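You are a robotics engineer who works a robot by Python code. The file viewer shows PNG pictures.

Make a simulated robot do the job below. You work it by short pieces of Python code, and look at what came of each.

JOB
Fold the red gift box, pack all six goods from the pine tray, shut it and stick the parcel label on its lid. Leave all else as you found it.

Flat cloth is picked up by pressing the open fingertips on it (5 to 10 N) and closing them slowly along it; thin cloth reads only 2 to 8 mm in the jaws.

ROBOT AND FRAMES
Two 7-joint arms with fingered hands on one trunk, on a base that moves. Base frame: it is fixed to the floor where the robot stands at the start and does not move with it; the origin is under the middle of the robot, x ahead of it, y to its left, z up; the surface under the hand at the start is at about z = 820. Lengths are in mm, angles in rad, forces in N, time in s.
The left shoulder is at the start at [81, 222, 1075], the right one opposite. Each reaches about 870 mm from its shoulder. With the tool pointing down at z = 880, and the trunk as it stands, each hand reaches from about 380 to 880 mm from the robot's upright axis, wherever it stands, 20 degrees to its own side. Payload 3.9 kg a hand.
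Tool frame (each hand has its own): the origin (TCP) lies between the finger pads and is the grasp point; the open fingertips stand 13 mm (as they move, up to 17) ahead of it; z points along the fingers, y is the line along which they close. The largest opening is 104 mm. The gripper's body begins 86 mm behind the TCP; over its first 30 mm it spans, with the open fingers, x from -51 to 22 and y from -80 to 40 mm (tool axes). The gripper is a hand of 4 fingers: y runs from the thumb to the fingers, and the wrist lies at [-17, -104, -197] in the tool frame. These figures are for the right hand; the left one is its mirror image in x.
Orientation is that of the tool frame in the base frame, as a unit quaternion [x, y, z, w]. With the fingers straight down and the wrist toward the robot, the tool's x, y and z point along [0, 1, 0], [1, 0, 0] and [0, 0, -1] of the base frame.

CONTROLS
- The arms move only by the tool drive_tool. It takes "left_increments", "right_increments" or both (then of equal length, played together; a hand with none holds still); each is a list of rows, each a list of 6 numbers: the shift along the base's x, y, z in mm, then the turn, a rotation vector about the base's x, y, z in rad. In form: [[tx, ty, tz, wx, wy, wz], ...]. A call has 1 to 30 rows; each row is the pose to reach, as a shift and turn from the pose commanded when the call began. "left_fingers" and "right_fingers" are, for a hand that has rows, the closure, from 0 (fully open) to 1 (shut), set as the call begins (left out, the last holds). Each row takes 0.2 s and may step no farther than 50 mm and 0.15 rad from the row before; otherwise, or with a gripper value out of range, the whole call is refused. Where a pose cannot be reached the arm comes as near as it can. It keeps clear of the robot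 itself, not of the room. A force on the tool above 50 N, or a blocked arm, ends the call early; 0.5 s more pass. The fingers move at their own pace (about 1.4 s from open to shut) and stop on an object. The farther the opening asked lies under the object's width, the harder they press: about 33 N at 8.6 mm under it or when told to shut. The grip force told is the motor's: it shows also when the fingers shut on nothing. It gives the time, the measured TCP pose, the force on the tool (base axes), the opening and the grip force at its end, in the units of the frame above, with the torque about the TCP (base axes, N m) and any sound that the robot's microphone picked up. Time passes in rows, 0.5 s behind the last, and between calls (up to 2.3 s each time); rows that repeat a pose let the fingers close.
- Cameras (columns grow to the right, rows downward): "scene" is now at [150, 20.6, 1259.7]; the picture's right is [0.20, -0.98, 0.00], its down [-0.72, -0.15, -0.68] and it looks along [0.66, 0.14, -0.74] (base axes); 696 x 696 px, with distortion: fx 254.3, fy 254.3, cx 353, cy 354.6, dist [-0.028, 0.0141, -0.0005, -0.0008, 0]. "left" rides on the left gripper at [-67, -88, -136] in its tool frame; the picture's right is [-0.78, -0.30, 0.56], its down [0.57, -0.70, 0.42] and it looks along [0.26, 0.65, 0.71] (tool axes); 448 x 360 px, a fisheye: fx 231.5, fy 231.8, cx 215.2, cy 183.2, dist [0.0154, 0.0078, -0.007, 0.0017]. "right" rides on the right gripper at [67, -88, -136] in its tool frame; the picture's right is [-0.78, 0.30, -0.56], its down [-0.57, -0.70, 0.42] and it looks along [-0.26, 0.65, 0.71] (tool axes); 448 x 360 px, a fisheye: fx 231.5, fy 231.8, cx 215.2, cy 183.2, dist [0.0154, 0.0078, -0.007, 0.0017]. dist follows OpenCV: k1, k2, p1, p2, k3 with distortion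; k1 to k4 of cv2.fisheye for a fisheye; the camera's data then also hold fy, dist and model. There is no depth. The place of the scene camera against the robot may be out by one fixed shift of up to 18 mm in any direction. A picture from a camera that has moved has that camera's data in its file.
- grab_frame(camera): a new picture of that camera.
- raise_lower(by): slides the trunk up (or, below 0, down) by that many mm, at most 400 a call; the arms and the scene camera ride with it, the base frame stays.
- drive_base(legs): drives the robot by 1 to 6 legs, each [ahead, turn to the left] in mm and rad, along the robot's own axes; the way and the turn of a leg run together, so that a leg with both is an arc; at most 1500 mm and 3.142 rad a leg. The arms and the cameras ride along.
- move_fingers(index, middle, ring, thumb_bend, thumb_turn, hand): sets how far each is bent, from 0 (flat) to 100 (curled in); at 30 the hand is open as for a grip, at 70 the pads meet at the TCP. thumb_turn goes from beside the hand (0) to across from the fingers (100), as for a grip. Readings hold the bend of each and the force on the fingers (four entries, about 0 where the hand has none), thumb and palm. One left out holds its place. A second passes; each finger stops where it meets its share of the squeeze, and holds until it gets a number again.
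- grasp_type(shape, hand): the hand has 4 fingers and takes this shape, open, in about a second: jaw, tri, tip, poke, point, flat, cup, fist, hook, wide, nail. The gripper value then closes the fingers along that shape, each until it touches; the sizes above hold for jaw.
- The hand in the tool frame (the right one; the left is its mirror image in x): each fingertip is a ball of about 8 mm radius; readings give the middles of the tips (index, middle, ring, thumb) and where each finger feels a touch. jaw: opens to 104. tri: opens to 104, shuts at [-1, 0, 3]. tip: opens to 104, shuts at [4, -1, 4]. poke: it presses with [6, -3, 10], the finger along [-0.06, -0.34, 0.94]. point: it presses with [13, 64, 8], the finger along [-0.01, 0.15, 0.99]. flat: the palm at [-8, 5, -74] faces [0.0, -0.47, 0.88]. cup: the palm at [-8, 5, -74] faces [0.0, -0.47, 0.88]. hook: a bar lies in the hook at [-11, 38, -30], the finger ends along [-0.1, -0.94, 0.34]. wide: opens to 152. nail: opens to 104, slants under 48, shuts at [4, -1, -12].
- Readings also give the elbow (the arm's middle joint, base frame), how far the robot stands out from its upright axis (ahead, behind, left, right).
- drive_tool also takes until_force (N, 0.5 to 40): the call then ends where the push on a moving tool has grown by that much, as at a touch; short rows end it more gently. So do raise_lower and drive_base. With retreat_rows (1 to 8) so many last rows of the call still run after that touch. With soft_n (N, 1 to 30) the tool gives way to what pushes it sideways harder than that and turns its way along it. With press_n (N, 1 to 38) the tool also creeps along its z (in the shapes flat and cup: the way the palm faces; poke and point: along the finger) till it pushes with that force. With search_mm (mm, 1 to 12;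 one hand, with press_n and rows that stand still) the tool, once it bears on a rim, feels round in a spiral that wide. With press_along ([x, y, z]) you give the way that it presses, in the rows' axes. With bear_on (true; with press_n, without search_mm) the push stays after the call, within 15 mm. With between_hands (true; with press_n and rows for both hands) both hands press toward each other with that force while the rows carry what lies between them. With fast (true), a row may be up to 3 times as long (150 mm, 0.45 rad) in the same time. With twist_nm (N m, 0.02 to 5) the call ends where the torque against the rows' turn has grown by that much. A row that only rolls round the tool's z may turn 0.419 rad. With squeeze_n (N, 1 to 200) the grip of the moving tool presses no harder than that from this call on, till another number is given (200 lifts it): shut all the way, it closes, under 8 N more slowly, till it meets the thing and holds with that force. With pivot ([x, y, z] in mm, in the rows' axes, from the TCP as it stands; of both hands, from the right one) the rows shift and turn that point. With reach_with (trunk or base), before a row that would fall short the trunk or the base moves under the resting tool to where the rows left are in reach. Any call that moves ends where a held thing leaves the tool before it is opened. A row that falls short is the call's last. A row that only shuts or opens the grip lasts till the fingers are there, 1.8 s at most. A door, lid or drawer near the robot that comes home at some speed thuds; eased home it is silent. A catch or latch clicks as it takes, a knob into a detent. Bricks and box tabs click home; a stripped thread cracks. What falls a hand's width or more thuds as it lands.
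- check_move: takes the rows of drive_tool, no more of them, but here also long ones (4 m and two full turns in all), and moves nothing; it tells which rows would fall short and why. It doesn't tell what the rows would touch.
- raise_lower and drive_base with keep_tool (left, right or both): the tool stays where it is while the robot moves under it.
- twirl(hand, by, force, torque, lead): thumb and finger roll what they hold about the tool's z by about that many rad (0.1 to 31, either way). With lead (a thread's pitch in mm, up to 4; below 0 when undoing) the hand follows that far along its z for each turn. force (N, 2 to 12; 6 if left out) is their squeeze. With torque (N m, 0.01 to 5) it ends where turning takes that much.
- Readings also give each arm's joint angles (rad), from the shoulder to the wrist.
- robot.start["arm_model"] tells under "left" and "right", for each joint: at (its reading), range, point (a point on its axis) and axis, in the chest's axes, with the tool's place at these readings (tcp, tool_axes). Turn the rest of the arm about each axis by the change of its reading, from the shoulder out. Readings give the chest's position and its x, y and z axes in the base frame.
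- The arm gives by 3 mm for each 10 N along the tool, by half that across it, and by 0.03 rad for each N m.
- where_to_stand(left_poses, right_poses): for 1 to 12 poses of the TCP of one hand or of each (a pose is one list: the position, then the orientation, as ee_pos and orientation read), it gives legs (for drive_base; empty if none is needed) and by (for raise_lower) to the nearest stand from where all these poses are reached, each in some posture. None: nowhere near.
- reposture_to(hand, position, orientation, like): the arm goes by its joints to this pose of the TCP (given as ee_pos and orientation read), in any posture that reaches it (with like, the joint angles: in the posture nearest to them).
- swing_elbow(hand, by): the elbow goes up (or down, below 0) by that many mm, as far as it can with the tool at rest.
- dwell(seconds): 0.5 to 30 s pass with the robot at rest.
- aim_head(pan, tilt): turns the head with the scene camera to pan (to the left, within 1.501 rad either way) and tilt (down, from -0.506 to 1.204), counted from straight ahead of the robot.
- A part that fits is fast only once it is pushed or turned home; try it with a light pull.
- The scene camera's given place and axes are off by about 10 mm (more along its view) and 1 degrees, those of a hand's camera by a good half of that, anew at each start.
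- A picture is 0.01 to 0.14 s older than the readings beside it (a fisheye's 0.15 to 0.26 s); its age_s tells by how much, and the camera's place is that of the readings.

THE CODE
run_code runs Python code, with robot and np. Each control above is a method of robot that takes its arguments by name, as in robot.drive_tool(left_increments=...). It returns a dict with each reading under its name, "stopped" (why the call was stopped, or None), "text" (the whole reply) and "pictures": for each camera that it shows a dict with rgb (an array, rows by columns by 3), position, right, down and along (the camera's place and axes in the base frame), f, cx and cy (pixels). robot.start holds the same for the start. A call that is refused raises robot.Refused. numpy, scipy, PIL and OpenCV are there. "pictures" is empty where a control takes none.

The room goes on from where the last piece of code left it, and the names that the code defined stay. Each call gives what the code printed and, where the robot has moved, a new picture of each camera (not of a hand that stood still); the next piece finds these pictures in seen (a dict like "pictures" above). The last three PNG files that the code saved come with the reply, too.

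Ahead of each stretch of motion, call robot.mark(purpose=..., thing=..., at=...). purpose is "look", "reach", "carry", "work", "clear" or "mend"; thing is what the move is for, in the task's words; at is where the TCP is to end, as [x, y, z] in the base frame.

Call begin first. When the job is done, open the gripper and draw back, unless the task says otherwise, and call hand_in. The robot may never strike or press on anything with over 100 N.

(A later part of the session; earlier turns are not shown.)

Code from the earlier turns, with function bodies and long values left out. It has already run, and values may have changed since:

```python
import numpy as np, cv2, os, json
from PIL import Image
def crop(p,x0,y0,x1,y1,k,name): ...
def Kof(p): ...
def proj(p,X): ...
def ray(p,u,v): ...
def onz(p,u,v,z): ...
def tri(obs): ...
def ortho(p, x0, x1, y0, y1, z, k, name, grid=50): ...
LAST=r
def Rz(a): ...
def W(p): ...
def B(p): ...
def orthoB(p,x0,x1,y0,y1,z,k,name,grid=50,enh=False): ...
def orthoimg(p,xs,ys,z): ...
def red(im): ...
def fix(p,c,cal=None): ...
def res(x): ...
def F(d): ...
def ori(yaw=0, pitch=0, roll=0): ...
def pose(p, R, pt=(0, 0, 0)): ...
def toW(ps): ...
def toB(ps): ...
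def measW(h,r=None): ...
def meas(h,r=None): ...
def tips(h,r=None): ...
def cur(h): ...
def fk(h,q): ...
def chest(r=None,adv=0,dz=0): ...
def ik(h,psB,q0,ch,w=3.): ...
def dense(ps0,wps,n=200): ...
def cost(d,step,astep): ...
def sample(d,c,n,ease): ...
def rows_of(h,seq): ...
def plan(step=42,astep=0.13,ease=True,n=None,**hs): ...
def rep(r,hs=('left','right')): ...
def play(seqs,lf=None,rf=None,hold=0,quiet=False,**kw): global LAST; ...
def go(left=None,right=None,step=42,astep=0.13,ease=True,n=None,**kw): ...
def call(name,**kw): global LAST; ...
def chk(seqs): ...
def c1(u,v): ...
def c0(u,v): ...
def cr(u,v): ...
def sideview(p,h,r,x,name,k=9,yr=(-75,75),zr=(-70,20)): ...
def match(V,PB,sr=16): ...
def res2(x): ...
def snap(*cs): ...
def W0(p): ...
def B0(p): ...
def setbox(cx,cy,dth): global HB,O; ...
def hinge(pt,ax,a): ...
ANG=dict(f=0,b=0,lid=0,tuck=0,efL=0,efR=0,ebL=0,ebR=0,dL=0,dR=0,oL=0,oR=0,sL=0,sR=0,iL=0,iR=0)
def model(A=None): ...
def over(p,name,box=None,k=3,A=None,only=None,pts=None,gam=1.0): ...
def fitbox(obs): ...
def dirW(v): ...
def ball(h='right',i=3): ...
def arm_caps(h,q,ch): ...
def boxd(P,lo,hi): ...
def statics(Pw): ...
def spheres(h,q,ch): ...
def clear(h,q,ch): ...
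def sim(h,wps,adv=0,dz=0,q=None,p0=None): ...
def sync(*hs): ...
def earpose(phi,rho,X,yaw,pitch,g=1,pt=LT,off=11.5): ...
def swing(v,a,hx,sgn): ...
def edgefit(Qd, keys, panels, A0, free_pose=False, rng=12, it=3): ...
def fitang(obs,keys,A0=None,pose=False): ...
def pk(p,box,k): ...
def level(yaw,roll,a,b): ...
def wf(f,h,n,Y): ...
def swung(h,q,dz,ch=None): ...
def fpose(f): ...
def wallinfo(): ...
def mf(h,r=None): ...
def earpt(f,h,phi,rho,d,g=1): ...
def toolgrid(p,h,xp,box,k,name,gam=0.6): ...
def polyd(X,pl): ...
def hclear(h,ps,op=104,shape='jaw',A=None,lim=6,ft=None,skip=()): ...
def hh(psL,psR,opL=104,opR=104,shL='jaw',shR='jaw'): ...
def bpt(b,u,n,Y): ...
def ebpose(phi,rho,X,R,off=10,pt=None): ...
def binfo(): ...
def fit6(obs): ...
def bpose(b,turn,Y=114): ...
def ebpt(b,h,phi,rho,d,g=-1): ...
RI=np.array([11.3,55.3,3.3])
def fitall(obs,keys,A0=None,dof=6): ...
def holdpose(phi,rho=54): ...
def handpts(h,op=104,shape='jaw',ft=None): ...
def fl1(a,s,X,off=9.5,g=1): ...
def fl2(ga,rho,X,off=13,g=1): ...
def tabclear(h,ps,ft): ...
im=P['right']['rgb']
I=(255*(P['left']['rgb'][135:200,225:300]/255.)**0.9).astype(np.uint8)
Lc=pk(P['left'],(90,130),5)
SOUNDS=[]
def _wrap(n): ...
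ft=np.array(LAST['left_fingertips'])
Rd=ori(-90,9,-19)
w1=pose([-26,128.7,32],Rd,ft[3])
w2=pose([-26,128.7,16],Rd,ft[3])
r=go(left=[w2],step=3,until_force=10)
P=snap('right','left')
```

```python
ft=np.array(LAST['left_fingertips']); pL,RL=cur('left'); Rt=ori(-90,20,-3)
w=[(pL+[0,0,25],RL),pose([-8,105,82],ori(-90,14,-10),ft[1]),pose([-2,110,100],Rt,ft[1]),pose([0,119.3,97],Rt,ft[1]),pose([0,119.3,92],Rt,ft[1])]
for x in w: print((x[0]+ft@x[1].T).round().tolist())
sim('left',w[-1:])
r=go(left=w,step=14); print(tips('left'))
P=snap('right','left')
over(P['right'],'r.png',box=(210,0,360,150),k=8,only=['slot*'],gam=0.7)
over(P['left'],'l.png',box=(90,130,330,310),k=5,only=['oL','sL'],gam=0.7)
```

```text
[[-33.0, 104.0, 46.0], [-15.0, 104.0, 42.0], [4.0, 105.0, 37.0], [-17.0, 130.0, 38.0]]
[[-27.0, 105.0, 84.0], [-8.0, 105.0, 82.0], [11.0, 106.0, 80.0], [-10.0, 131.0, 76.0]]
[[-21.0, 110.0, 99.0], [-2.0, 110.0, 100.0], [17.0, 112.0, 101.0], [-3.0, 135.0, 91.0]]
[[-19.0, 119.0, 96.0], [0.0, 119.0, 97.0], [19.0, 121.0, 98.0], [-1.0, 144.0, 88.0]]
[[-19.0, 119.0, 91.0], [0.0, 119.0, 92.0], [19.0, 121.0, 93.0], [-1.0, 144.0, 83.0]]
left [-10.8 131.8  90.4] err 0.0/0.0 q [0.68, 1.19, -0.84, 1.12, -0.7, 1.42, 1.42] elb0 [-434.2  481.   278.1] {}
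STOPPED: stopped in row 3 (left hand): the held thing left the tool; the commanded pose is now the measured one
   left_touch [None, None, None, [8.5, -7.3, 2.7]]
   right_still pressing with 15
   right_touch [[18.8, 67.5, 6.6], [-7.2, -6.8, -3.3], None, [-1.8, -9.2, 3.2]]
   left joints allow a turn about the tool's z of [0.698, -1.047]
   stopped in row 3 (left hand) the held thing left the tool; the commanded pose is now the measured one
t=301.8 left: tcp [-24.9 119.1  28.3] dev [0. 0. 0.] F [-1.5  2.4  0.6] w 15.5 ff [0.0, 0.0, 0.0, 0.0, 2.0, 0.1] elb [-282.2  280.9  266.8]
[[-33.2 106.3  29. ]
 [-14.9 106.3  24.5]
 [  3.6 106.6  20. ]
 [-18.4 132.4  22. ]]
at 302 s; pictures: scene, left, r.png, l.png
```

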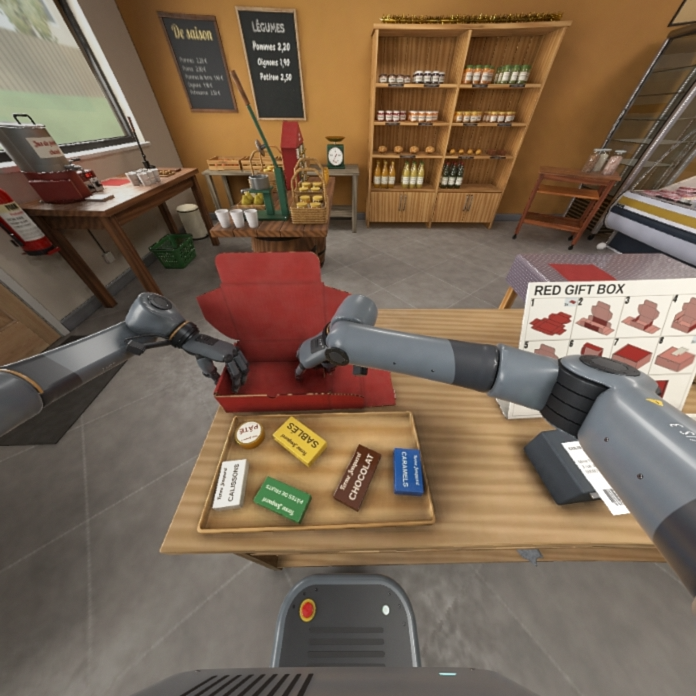

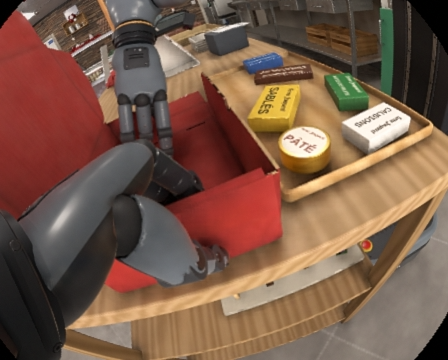

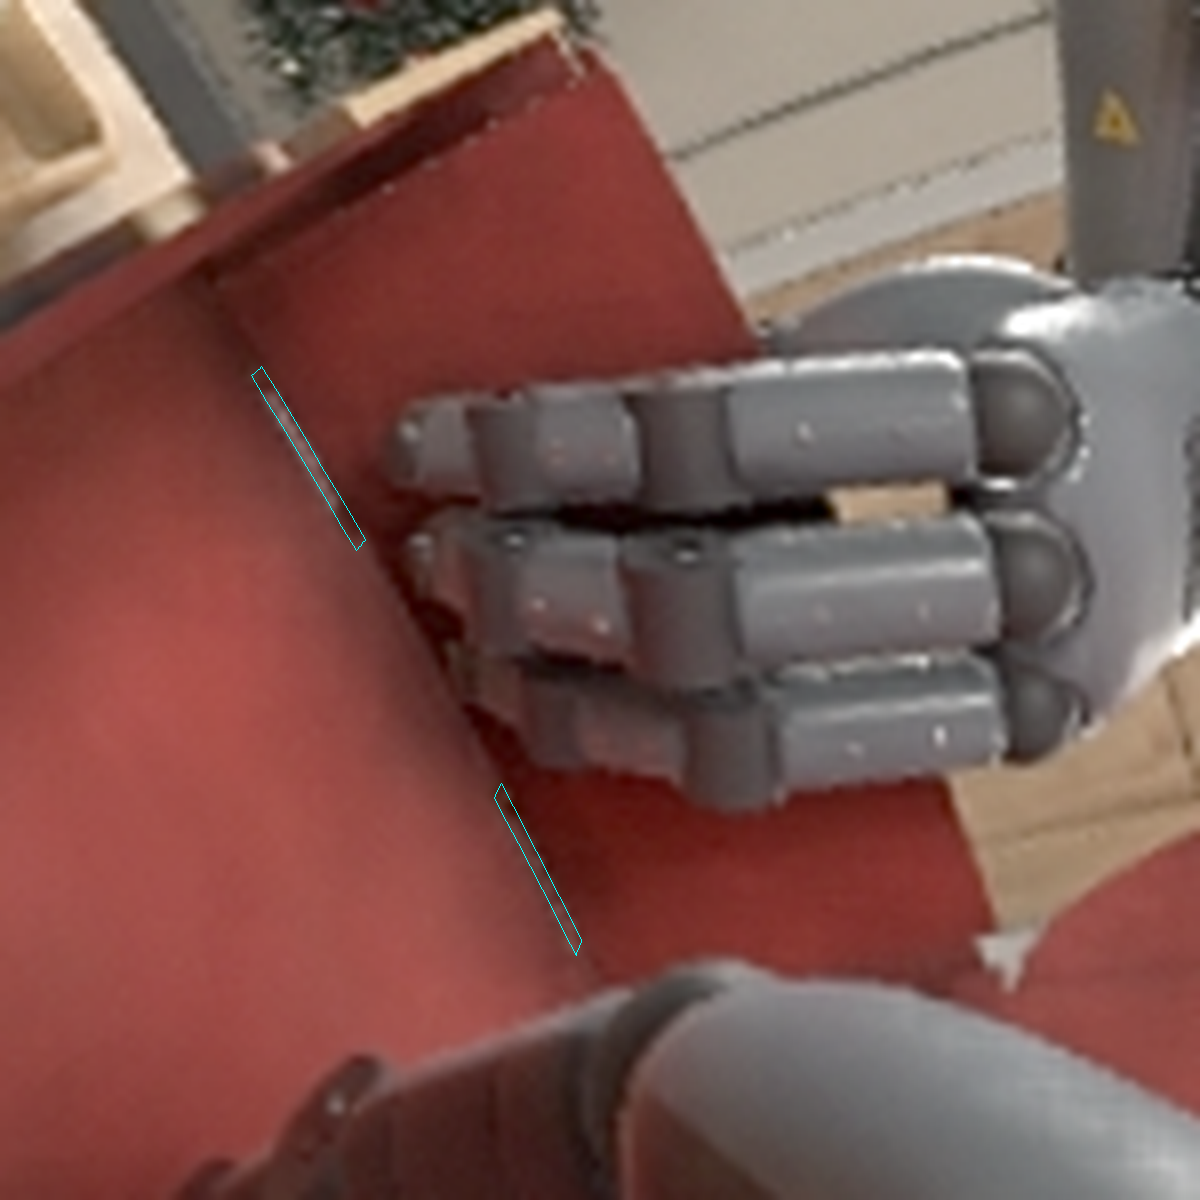

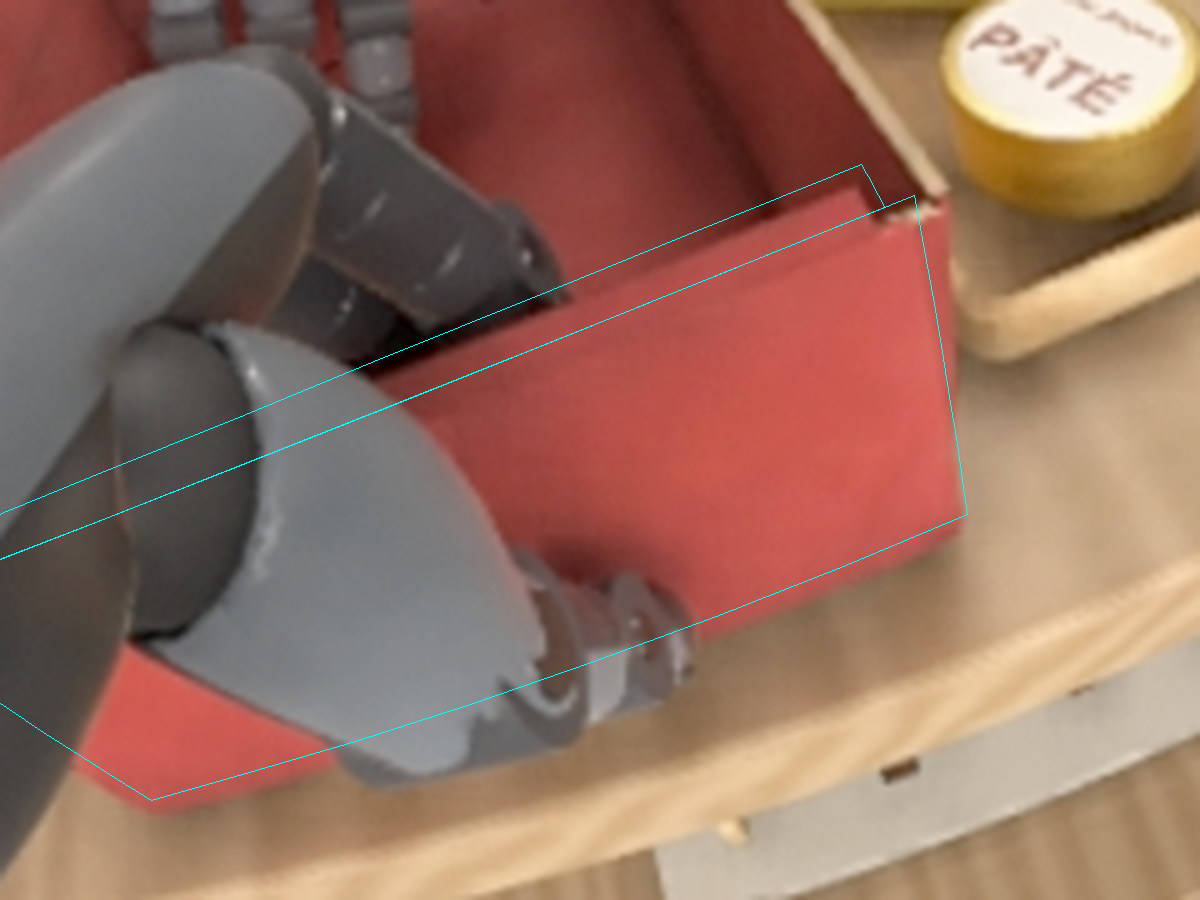

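```python
w=[pose([-13,105.5,50],ori(-90,10,-17),ft[1]),pose([-8,106,82],ori(-90,16,-10),ft[1]),pose([-2,111,98],Rt,ft[1]),pose([0,120.5,95],Rt,ft[1]),pose([0,120.5,92],Rt,ft[1])]
r=go(left=w,step=14); print(tips('left'))
P=snap('right','left')
over(P['right'],'r.png',box=(210,0,360,150),k=8,only=['slot*','sL'],gam=0.7)
over(P['left'],'l.png',box=(90,130,380,340),k=4,only=['oL','sL'],gam=0.7)
```

```text
right_still pressing with 15
   right_touch [[17.8, 68.2, 6.5], [-6.6, -7.4, -3.3], None, [-2.6, -8.6, 4.4]]
   left joints allow a turn about the tool's z of [4.712, -1.222]
t=303.9 left: tcp [-10.  131.1  89.3] dev [ 0.8 -1.9 -1.1] F [ 0.6  0.4 -0.2] w 10.9 ff [0.0, 0.0, 0.0, 0.0, 0.0, 0.1] elb [-325.8  319.2  274.5]
[[-18.  118.2  90.2]
 [  0.8 118.5  90.9]
 [ 19.9 119.2  91.7]
 [ -9.4 142.9  82.2]]
at 304 s; pictures: scene, left, r.png, l.png
```

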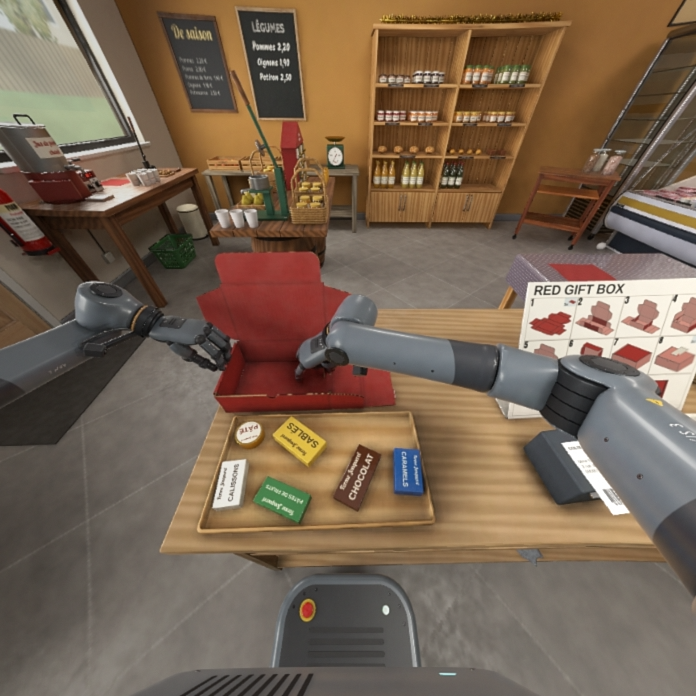

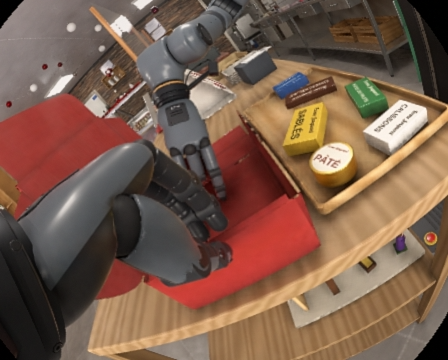

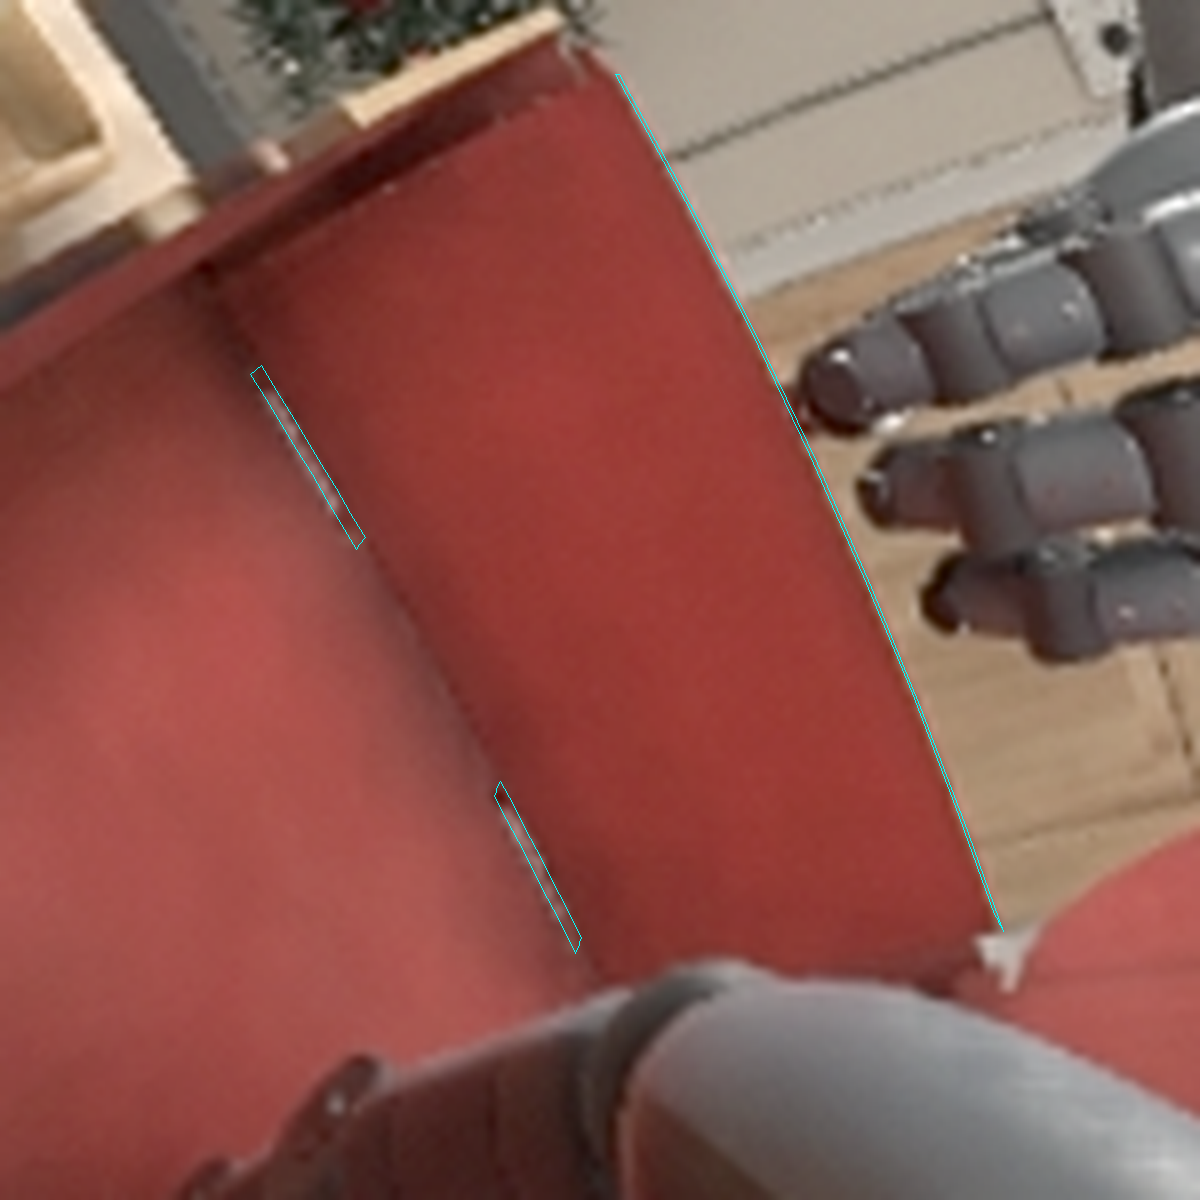

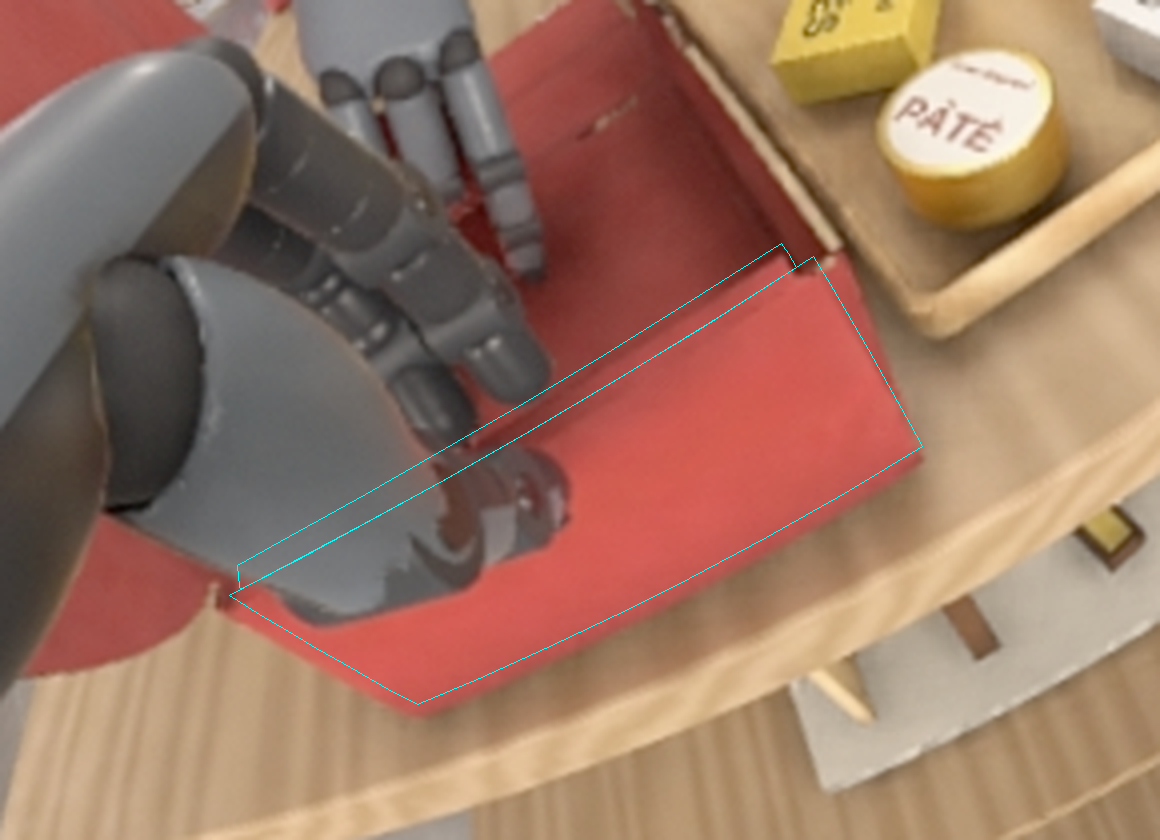

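```python
pL,RL=cur('left')
r=go(left=[(pL+[0,3,-4],RL)],step=4,quiet=True)
r=play({'left':[cur('left')]*10},press_n=22,press_along=[0,0,-1]); print(tips('left'),mf('right'))
P=snap('right','left')
over(P['right'],'r.png',box=(210,0,360,150),k=8,only=['sL'],gam=0.7)
over(P['left'],'l.png',box=(90,130,380,340),k=4,only=['oL','sL'],gam=0.7)
```

```text
!!SOUND drive_tool 307.3 heard: click, click
   left_mean force [-0.61, 2.84, 18.72]
   left_touch [[-9.0, 12.3, 13.1], [15.7, 10.0, 11.1], None, None]
   right_mean force [2.48, -2.25, 14.18]
   right_still pressing with 15
   right_touch [[18.2, 69.3, 5.7], [-7.1, -7.0, -3.0], None, [-1.6, -8.2, 4.2]]
   left joints allow a turn about the tool's z of [4.538, -1.396]
   heard click, click
t=307.3 left: tcp [-10.  135.   83.6] dev [0. 0. 0.] F [-1.4  5.2 20.1] w 11.0 ff [9.0, 11.8, 0.0, 0.0, 0.1, 0.1] elb [-325.1  313.6  272.8]
[[-18.  122.1  84.6]
 [  0.6 123.5  83.1]
 [ 19.8 123.3  86.5]
 [ -9.4 146.7  76.4]] [ 3.  -1.5 14.2]
at 307 s; pictures: scene, left, r.png, l.png
```

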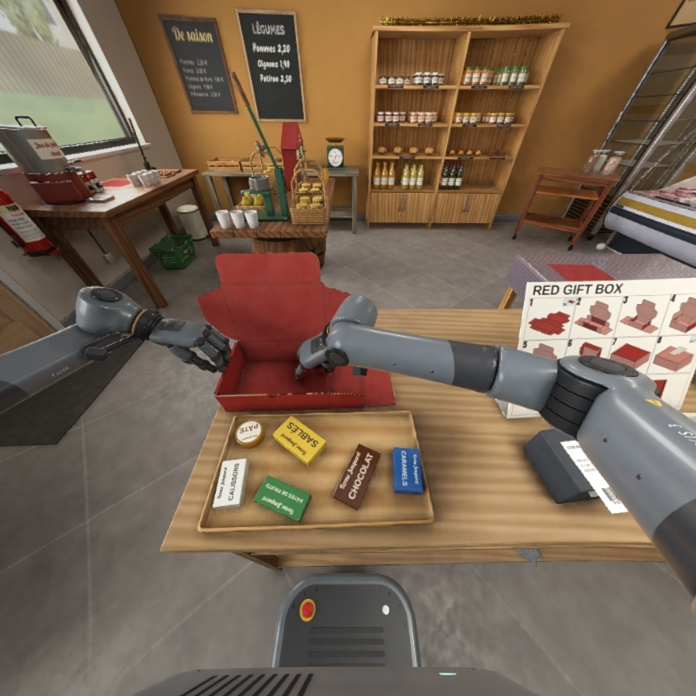

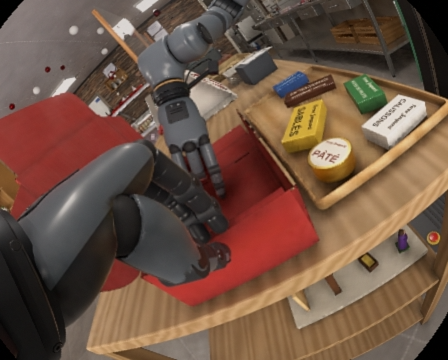

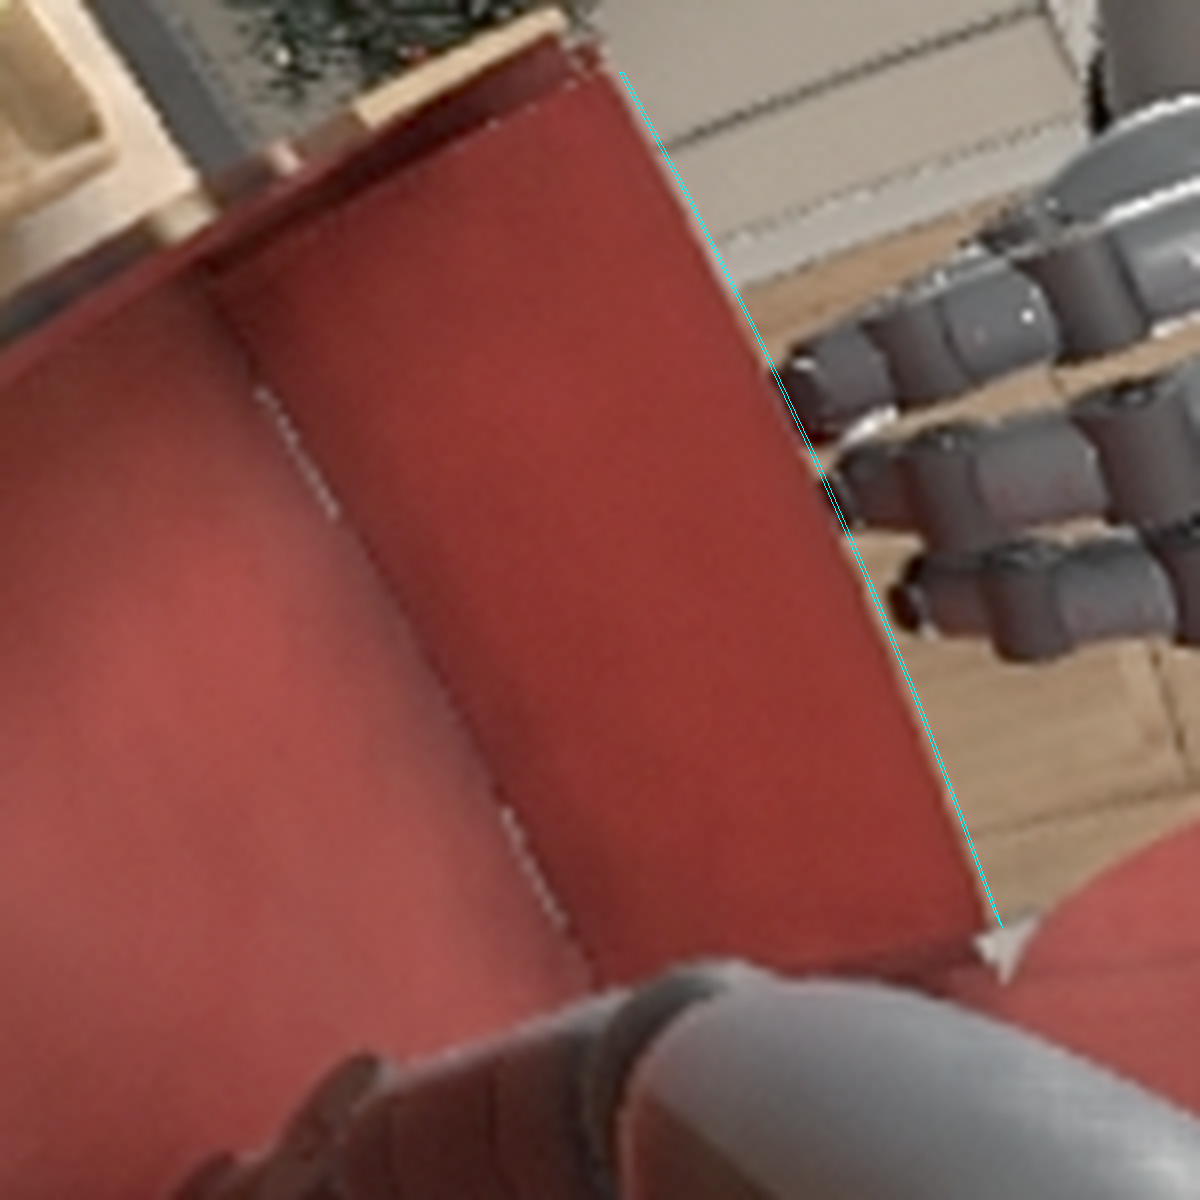

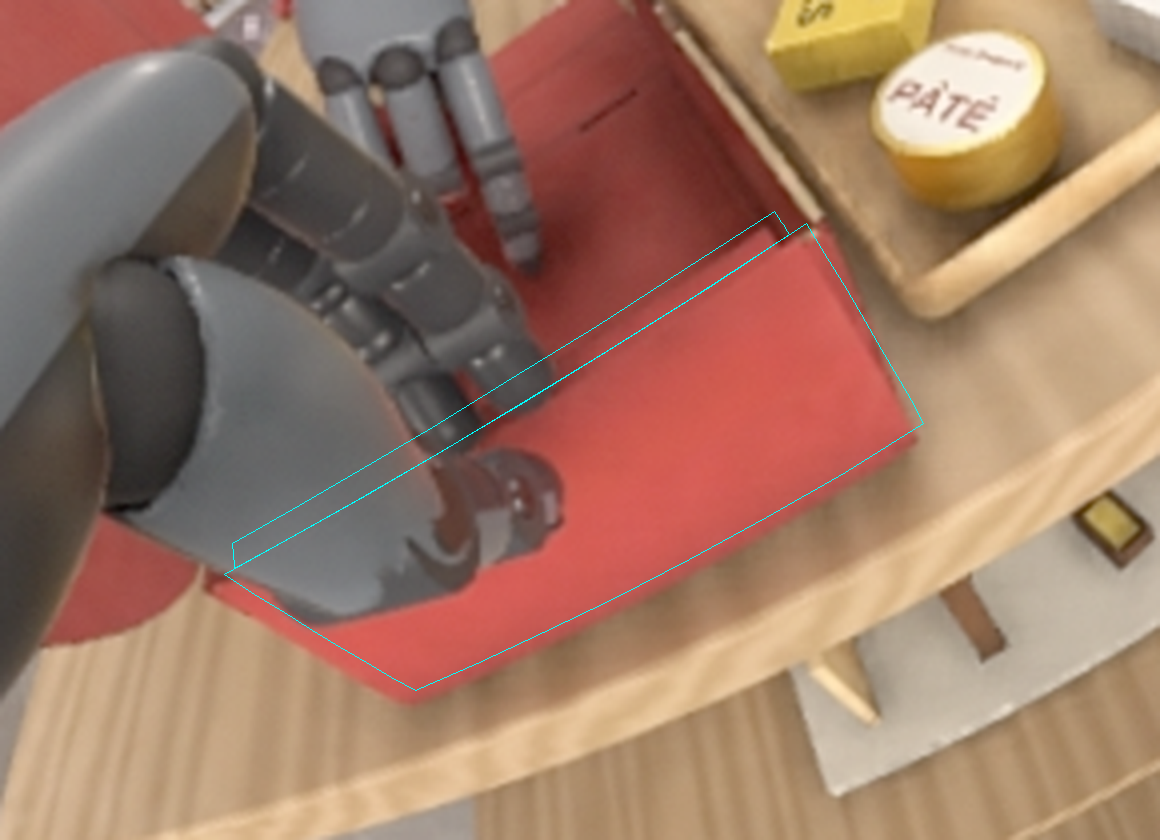

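```python
import inspect
S=snap()
Image.fromarray(S['scene']['rgb']).resize((1392,1392),Image.LANCZOS).save('s.png')
over(S['right'],'r.png',k=3)
over(S['left'],'l.png',k=3)
```

```text
at 307 s; pictures: s.png, r.png, l.png
```

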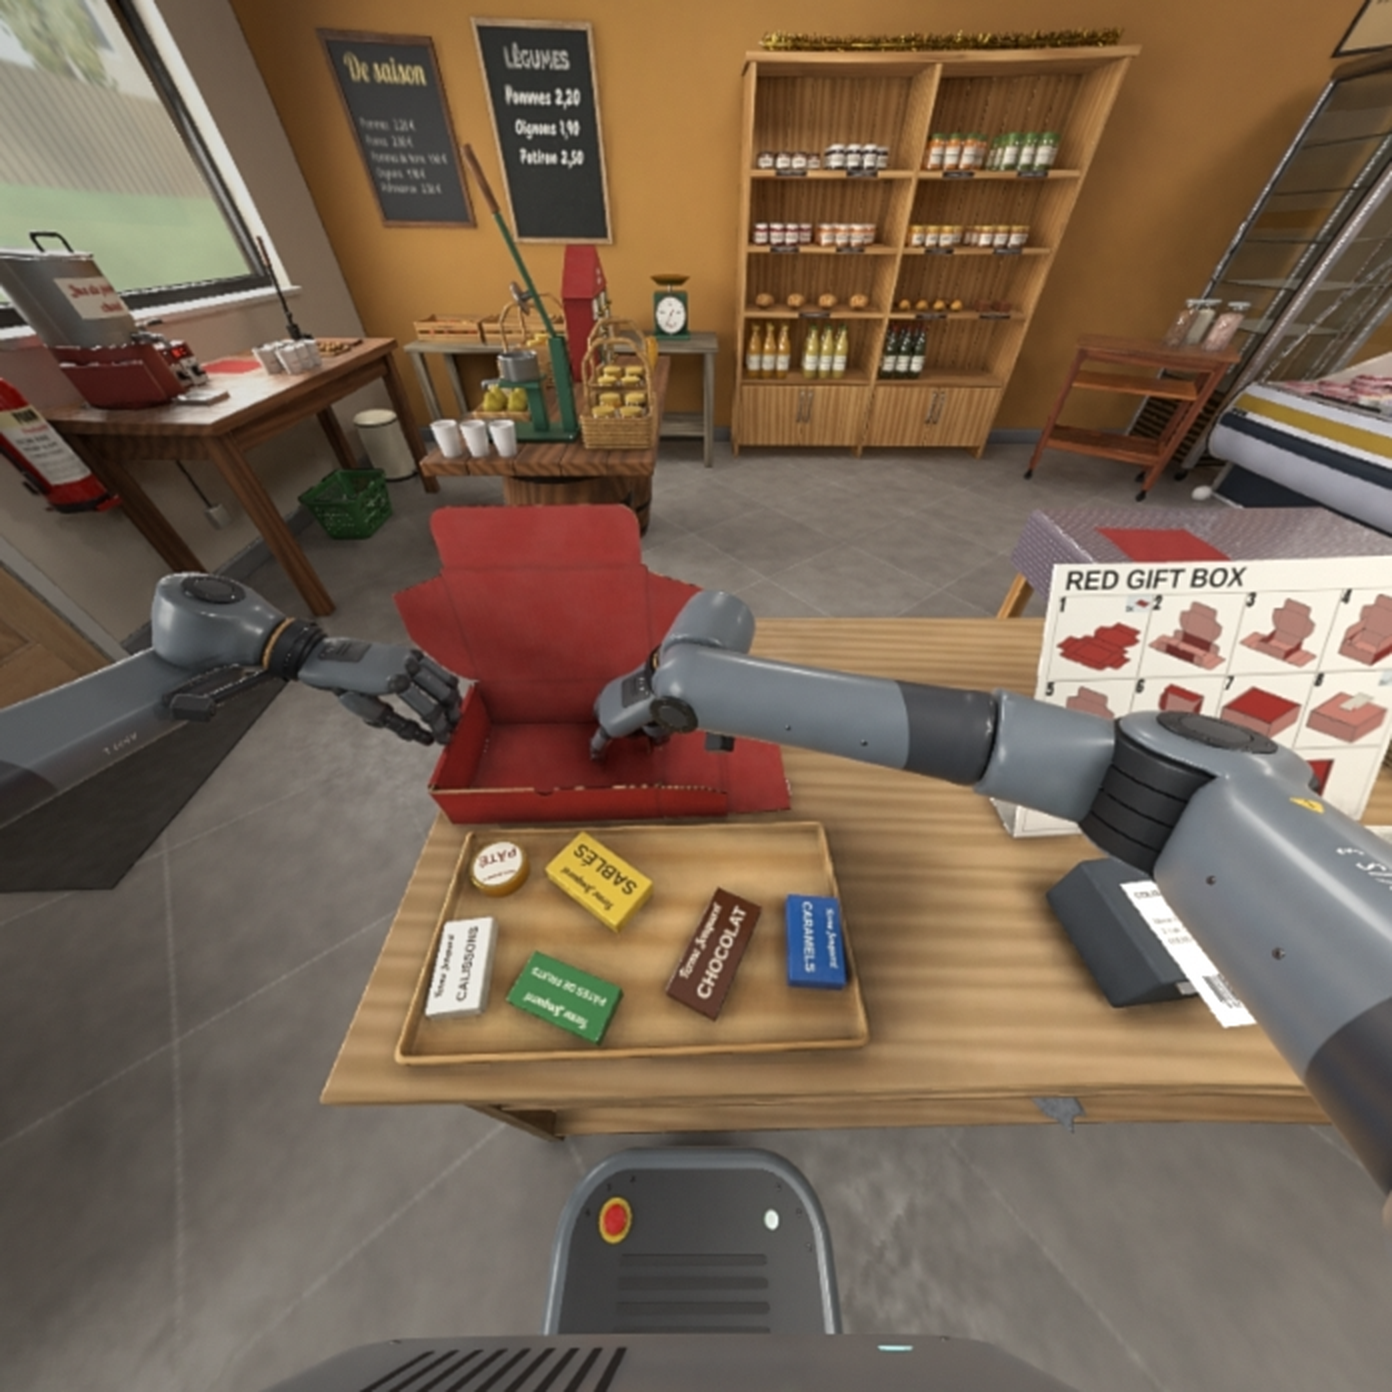

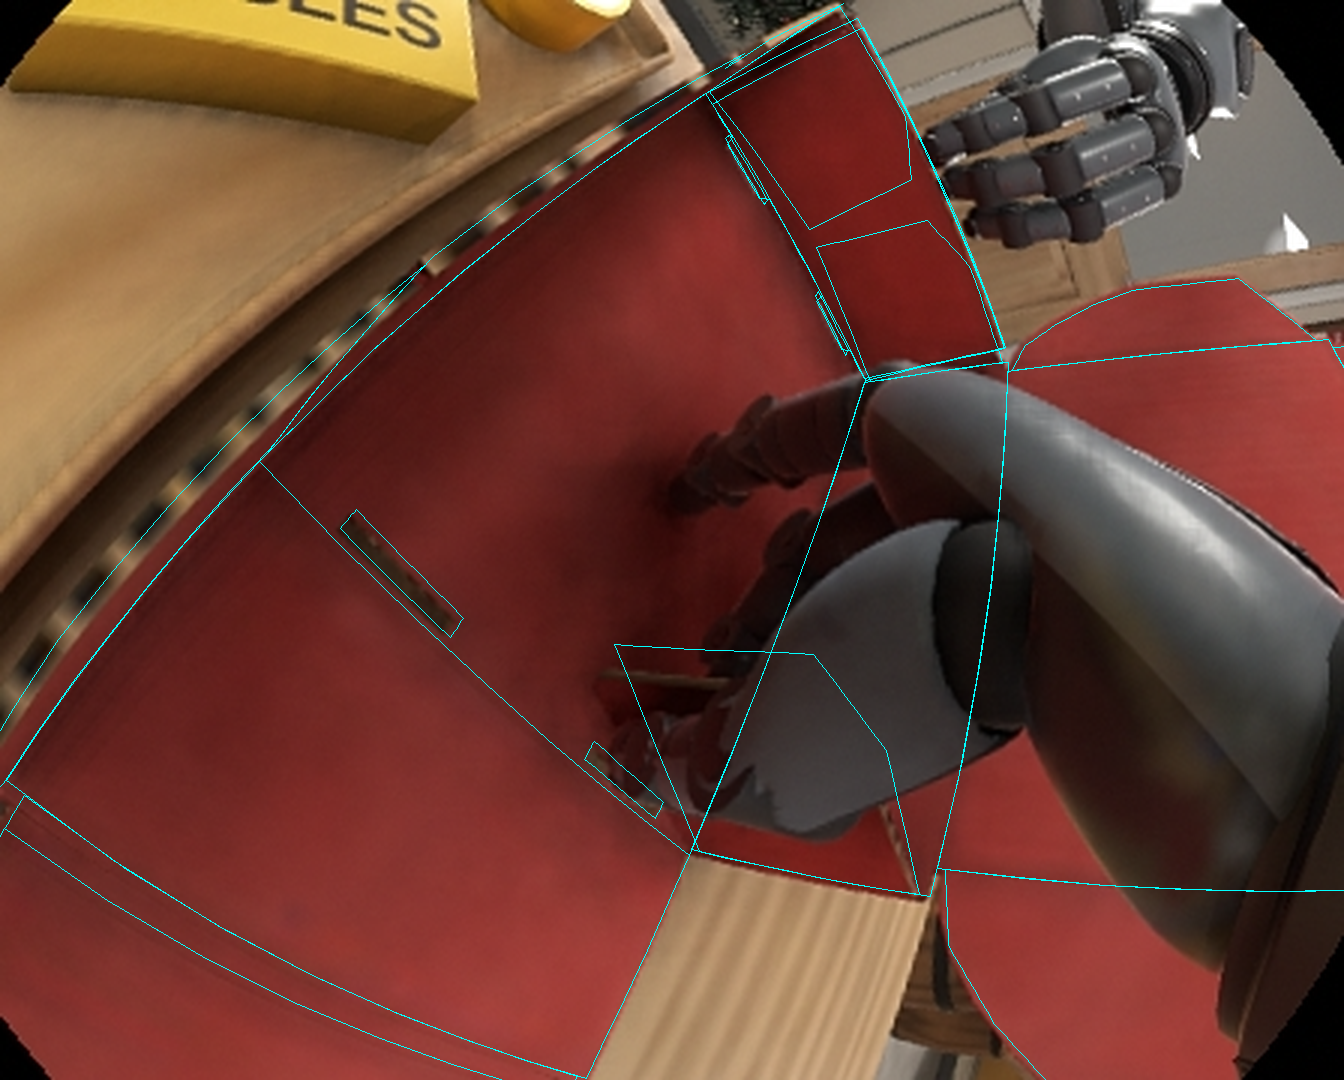

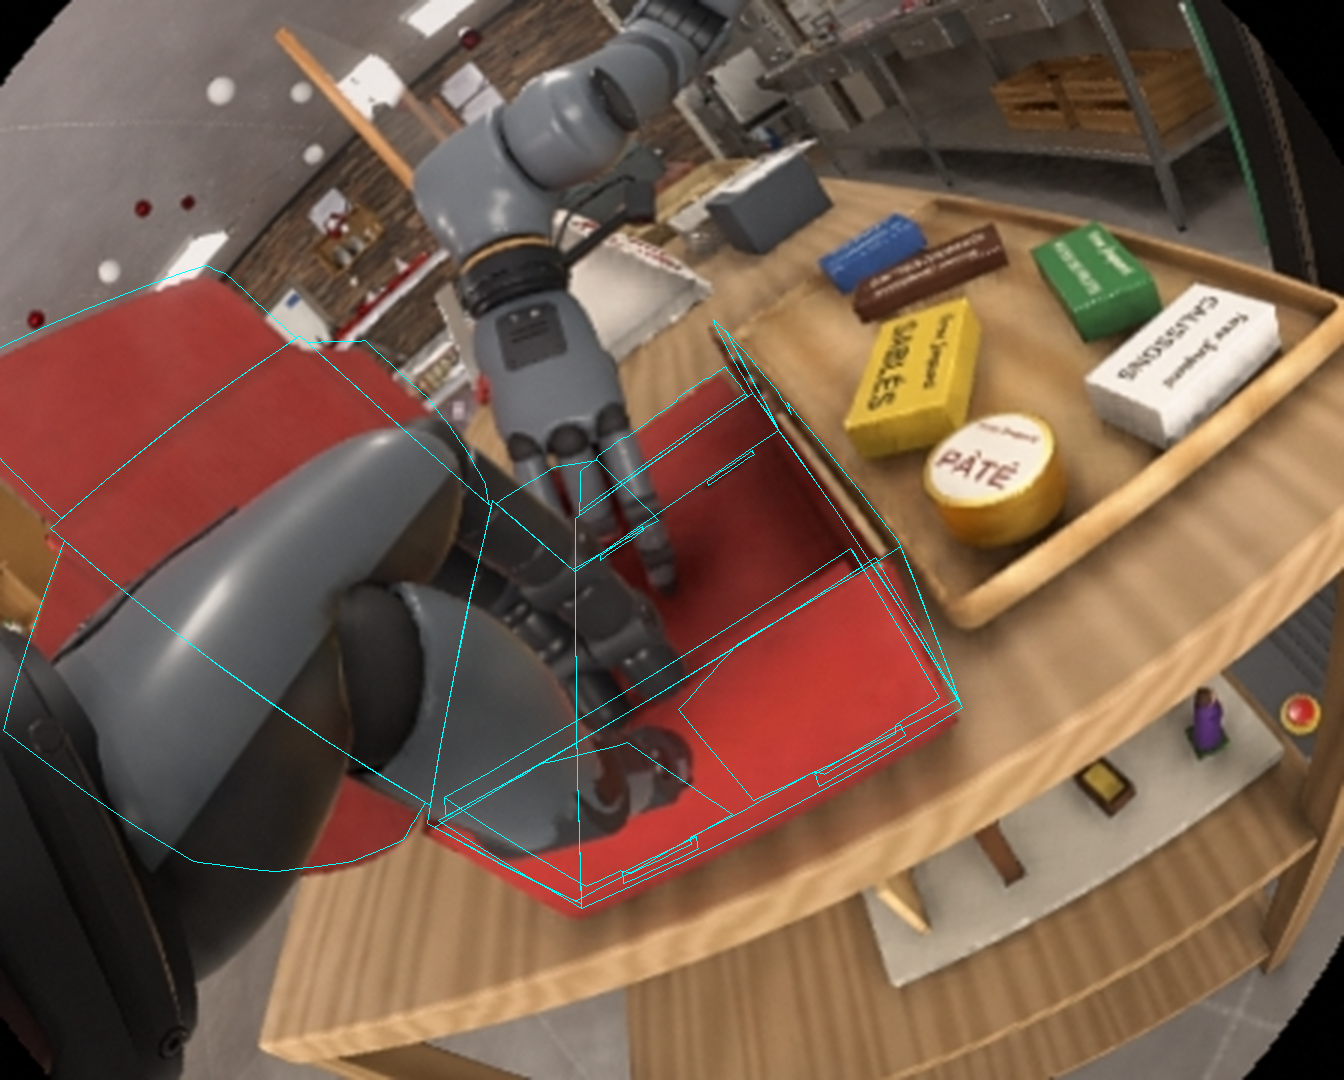

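```python
r=robot.grab_frame(camera='scene')
print({k:r[k] for k in r if k.startswith('left') or k.startswith('right')})
print(tips('left'),tips('right'))
print(mf('left'),mf('right'))
print(cur('left')[0],meas('left')[0],cur('right')[0],meas('right')[0])
FT=[(11.3,55.3,3.3),(-11,35,5),(-32,27,1),(0,-21,4)]
for yaw0,yaw1,pit,rol0,rol1 in [(35,75,-12,-15,-8),(45,70,-14,-18,-10),(50,60,-14,-18,-12)]:
    print('---',yaw0,yaw1,pit,rol0,rol1)
    for phi in (-12,0,30,60,90,110,130,150,168):
        t=max(phi,0)/168; R=ori(yaw0+(yaw1-yaw0)*t,pit,rol0+(rol1-rol0)*t**2)
        ps=pose(earpt(84,52,phi,52,9.5,-1),R,RI)
        print(phi,ps[0].round(),hclear('right',ps,A={'efR':max(phi,0),'ebR':91},ft=FT,lim=5))
```

```text
{}
[[-18.  122.1  84.6]
 [  0.6 123.5  83.1]
 [ 19.8 123.3  86.5]
 [ -9.4 146.7  76.4]] [[   9.6  -41.9   11.6]
 [  30.4 -102.1   35.8]
 [  53.5  -69.8   31. ]
 [  25.6 -118.1   22.5]]
[-1.3  2.6 18.7] [ 3.  -1.5 14.2]
[-10.  135.   83.6] [-10.  135.   83.6] [  22.  -101.5   25.3] [  22.9 -102.7   23.8]
--- 35 75 -12 -15 -8
-12 [-145. -206.   69.] {}
0 [-135. -209.   70.] {'idx1-efR': 5, 'idx2-efR': -5, 'idx3-efR': -5, 'idxT-efR': 1, 'mid2-efR': 3, 'mid3-efR': 3}
30 [-103. -212.   73.] {'idx1-efR': 4, 'idx2-efR': -7, 'idx3-efR': -7, 'idxT-efR': 1}
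60 [ -75. -201.   75.] {'idx1-efR': 4, 'idx2-efR': -8, 'idx3-efR': -8, 'idxT-efR': 0}
90 [ -57. -179.   76.] {'idx1-efR': 4, 'idx2-efR': -7, 'idx3-efR': -7, 'idxT-efR': 0}
110 [ -52. -163.   76.] {'idx2-efR': -6, 'idx3-efR': -6, 'idxT-efR': 0}
130 [ -54. -147.   75.] {'idx2-efR': -5, 'idx3-efR': -5, 'idxT-efR': 0}
150 [ -61. -134.   74.] {'idx2-efR': -3, 'idx3-efR': -3, 'idxT-efR': 0}
168 [ -70. -126.   72.] {'idx2-efR': -1, 'idx3-efR': -1, 'idxT-efR': 0}
--- 45 70 -14 -18 -10
-12 [-139. -211.   71.] {}
0 [-128. -214.   72.] {'idx2-efR': -3, 'idx3-efR': -3, 'idxT-efR': 1, 'mid2-efR': 2, 'mid3-efR': 2, 'midT-efR': 2}
30 [ -98. -215.   75.] {'idx1-efR': 3, 'idx2-efR': -6, 'idx3-efR': -6, 'idxT-efR': 1}
60 [ -72. -201.   77.] {'idx1-efR': 3, 'idx2-efR': -8, 'idx3-efR': -8, 'idxT-efR': 0}
90 [ -56. -179.   78.] {'idx1-efR': 4, 'idx2-efR': -8, 'idx3-efR': -8, 'idxT-efR': 0}
110 [ -53. -162.   78.] {'idx1-efR': 5, 'idx2-efR': -7, 'idx3-efR': -7, 'idxT-efR': 0}
130 [ -56. -146.   77.] {'idx2-efR': -5, 'idx3-efR': -5, 'idxT-efR': 0}
150 [ -65. -132.   76.] {'idx2-efR': -3, 'idx3-efR': -3, 'idxT-efR': 0}
168 [ -76. -125.   74.] {'idx2-efR': -1, 'idx3-efR': -1, 'idxT-efR': 0}
--- 50 60 -14 -18 -12
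-12 [-135. -214.   71.] {'mid2-efR': 5, 'mid3-efR': 5}
0 [-125. -217.   72.] {'idx2-efR': -3, 'idx3-efR': -3, 'idxT-efR': 0, 'mid2-efR': 1, 'mid3-efR': 0, 'midT-efR': 1}
30 [ -96. -216.   75.] {'idx1-efR': 3, 'idx2-efR': -6, 'idx3-efR': -6, 'idxT-efR': 1}
60 [ -72. -201.   77.] {'idx1-efR': 3, 'idx2-efR': -8, 'idx3-efR': -8, 'idxT-efR': 0}
90 [ -59. -178.   78.] {'idx1-efR': 4, 'idx2-efR': -8, 'idx3-efR': -8, 'idxT-efR': 0}
110 [ -57. -160.   78.] {'idx1-efR': 5, 'idx2-efR': -7, 'idx3-efR': -7, 'idxT-efR': 0}
130 [ -62. -143.   77.] {'idx2-efR': -5, 'idx3-efR': -5, 'idxT-efR': 0}
150 [ -73. -130.   76.] {'idx2-efR': -2, 'idx3-efR': -2, 'idxT-efR': 0}
168 [ -85. -122.   74.] {'idx2-efR': 0, 'idx3-efR': 0, 'idxT-efR': 0}
at 307 s; pictures: none, as the robot has not moved
```

```python
T=tips('left')
over(S['scene'],'s.png',box=(190,320,290,420),k=12,only=['sL','oL','f'],pts=T,gam=0.7)
over(S['left'],'l.png',box=(130,170,340,320),k=6,only=['sL'],pts=T,gam=0.7)
over(S['right'],'r.png',box=(250,0,370,135),k=9,only=['sL'],pts=T,gam=0.7)
print(model()['sL'])
print(LAST['left_finger forces'],[ (k,LAST[k]) for k in LAST if 'touch' in k])
```

```text
[[-76.  123.   76. ]
 [ 76.  123.   76. ]
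 [ 76.  116.2  77.8]
 [-76.  116.2  77.8]]
[9.0, 11.8, 0.0, 0.0, 0.1, 0.1] [('left_touch', [[-9.0, 12.3, 13.1], [15.7, 10.0, 11.1], None, None]), ('right_touch', [[18.2, 69.3, 5.7], [-7.1, -7.0, -3.0], None, [-1.6, -8.2, 4.2]])]
at 307 s; pictures: s.png, l.png, r.png
```

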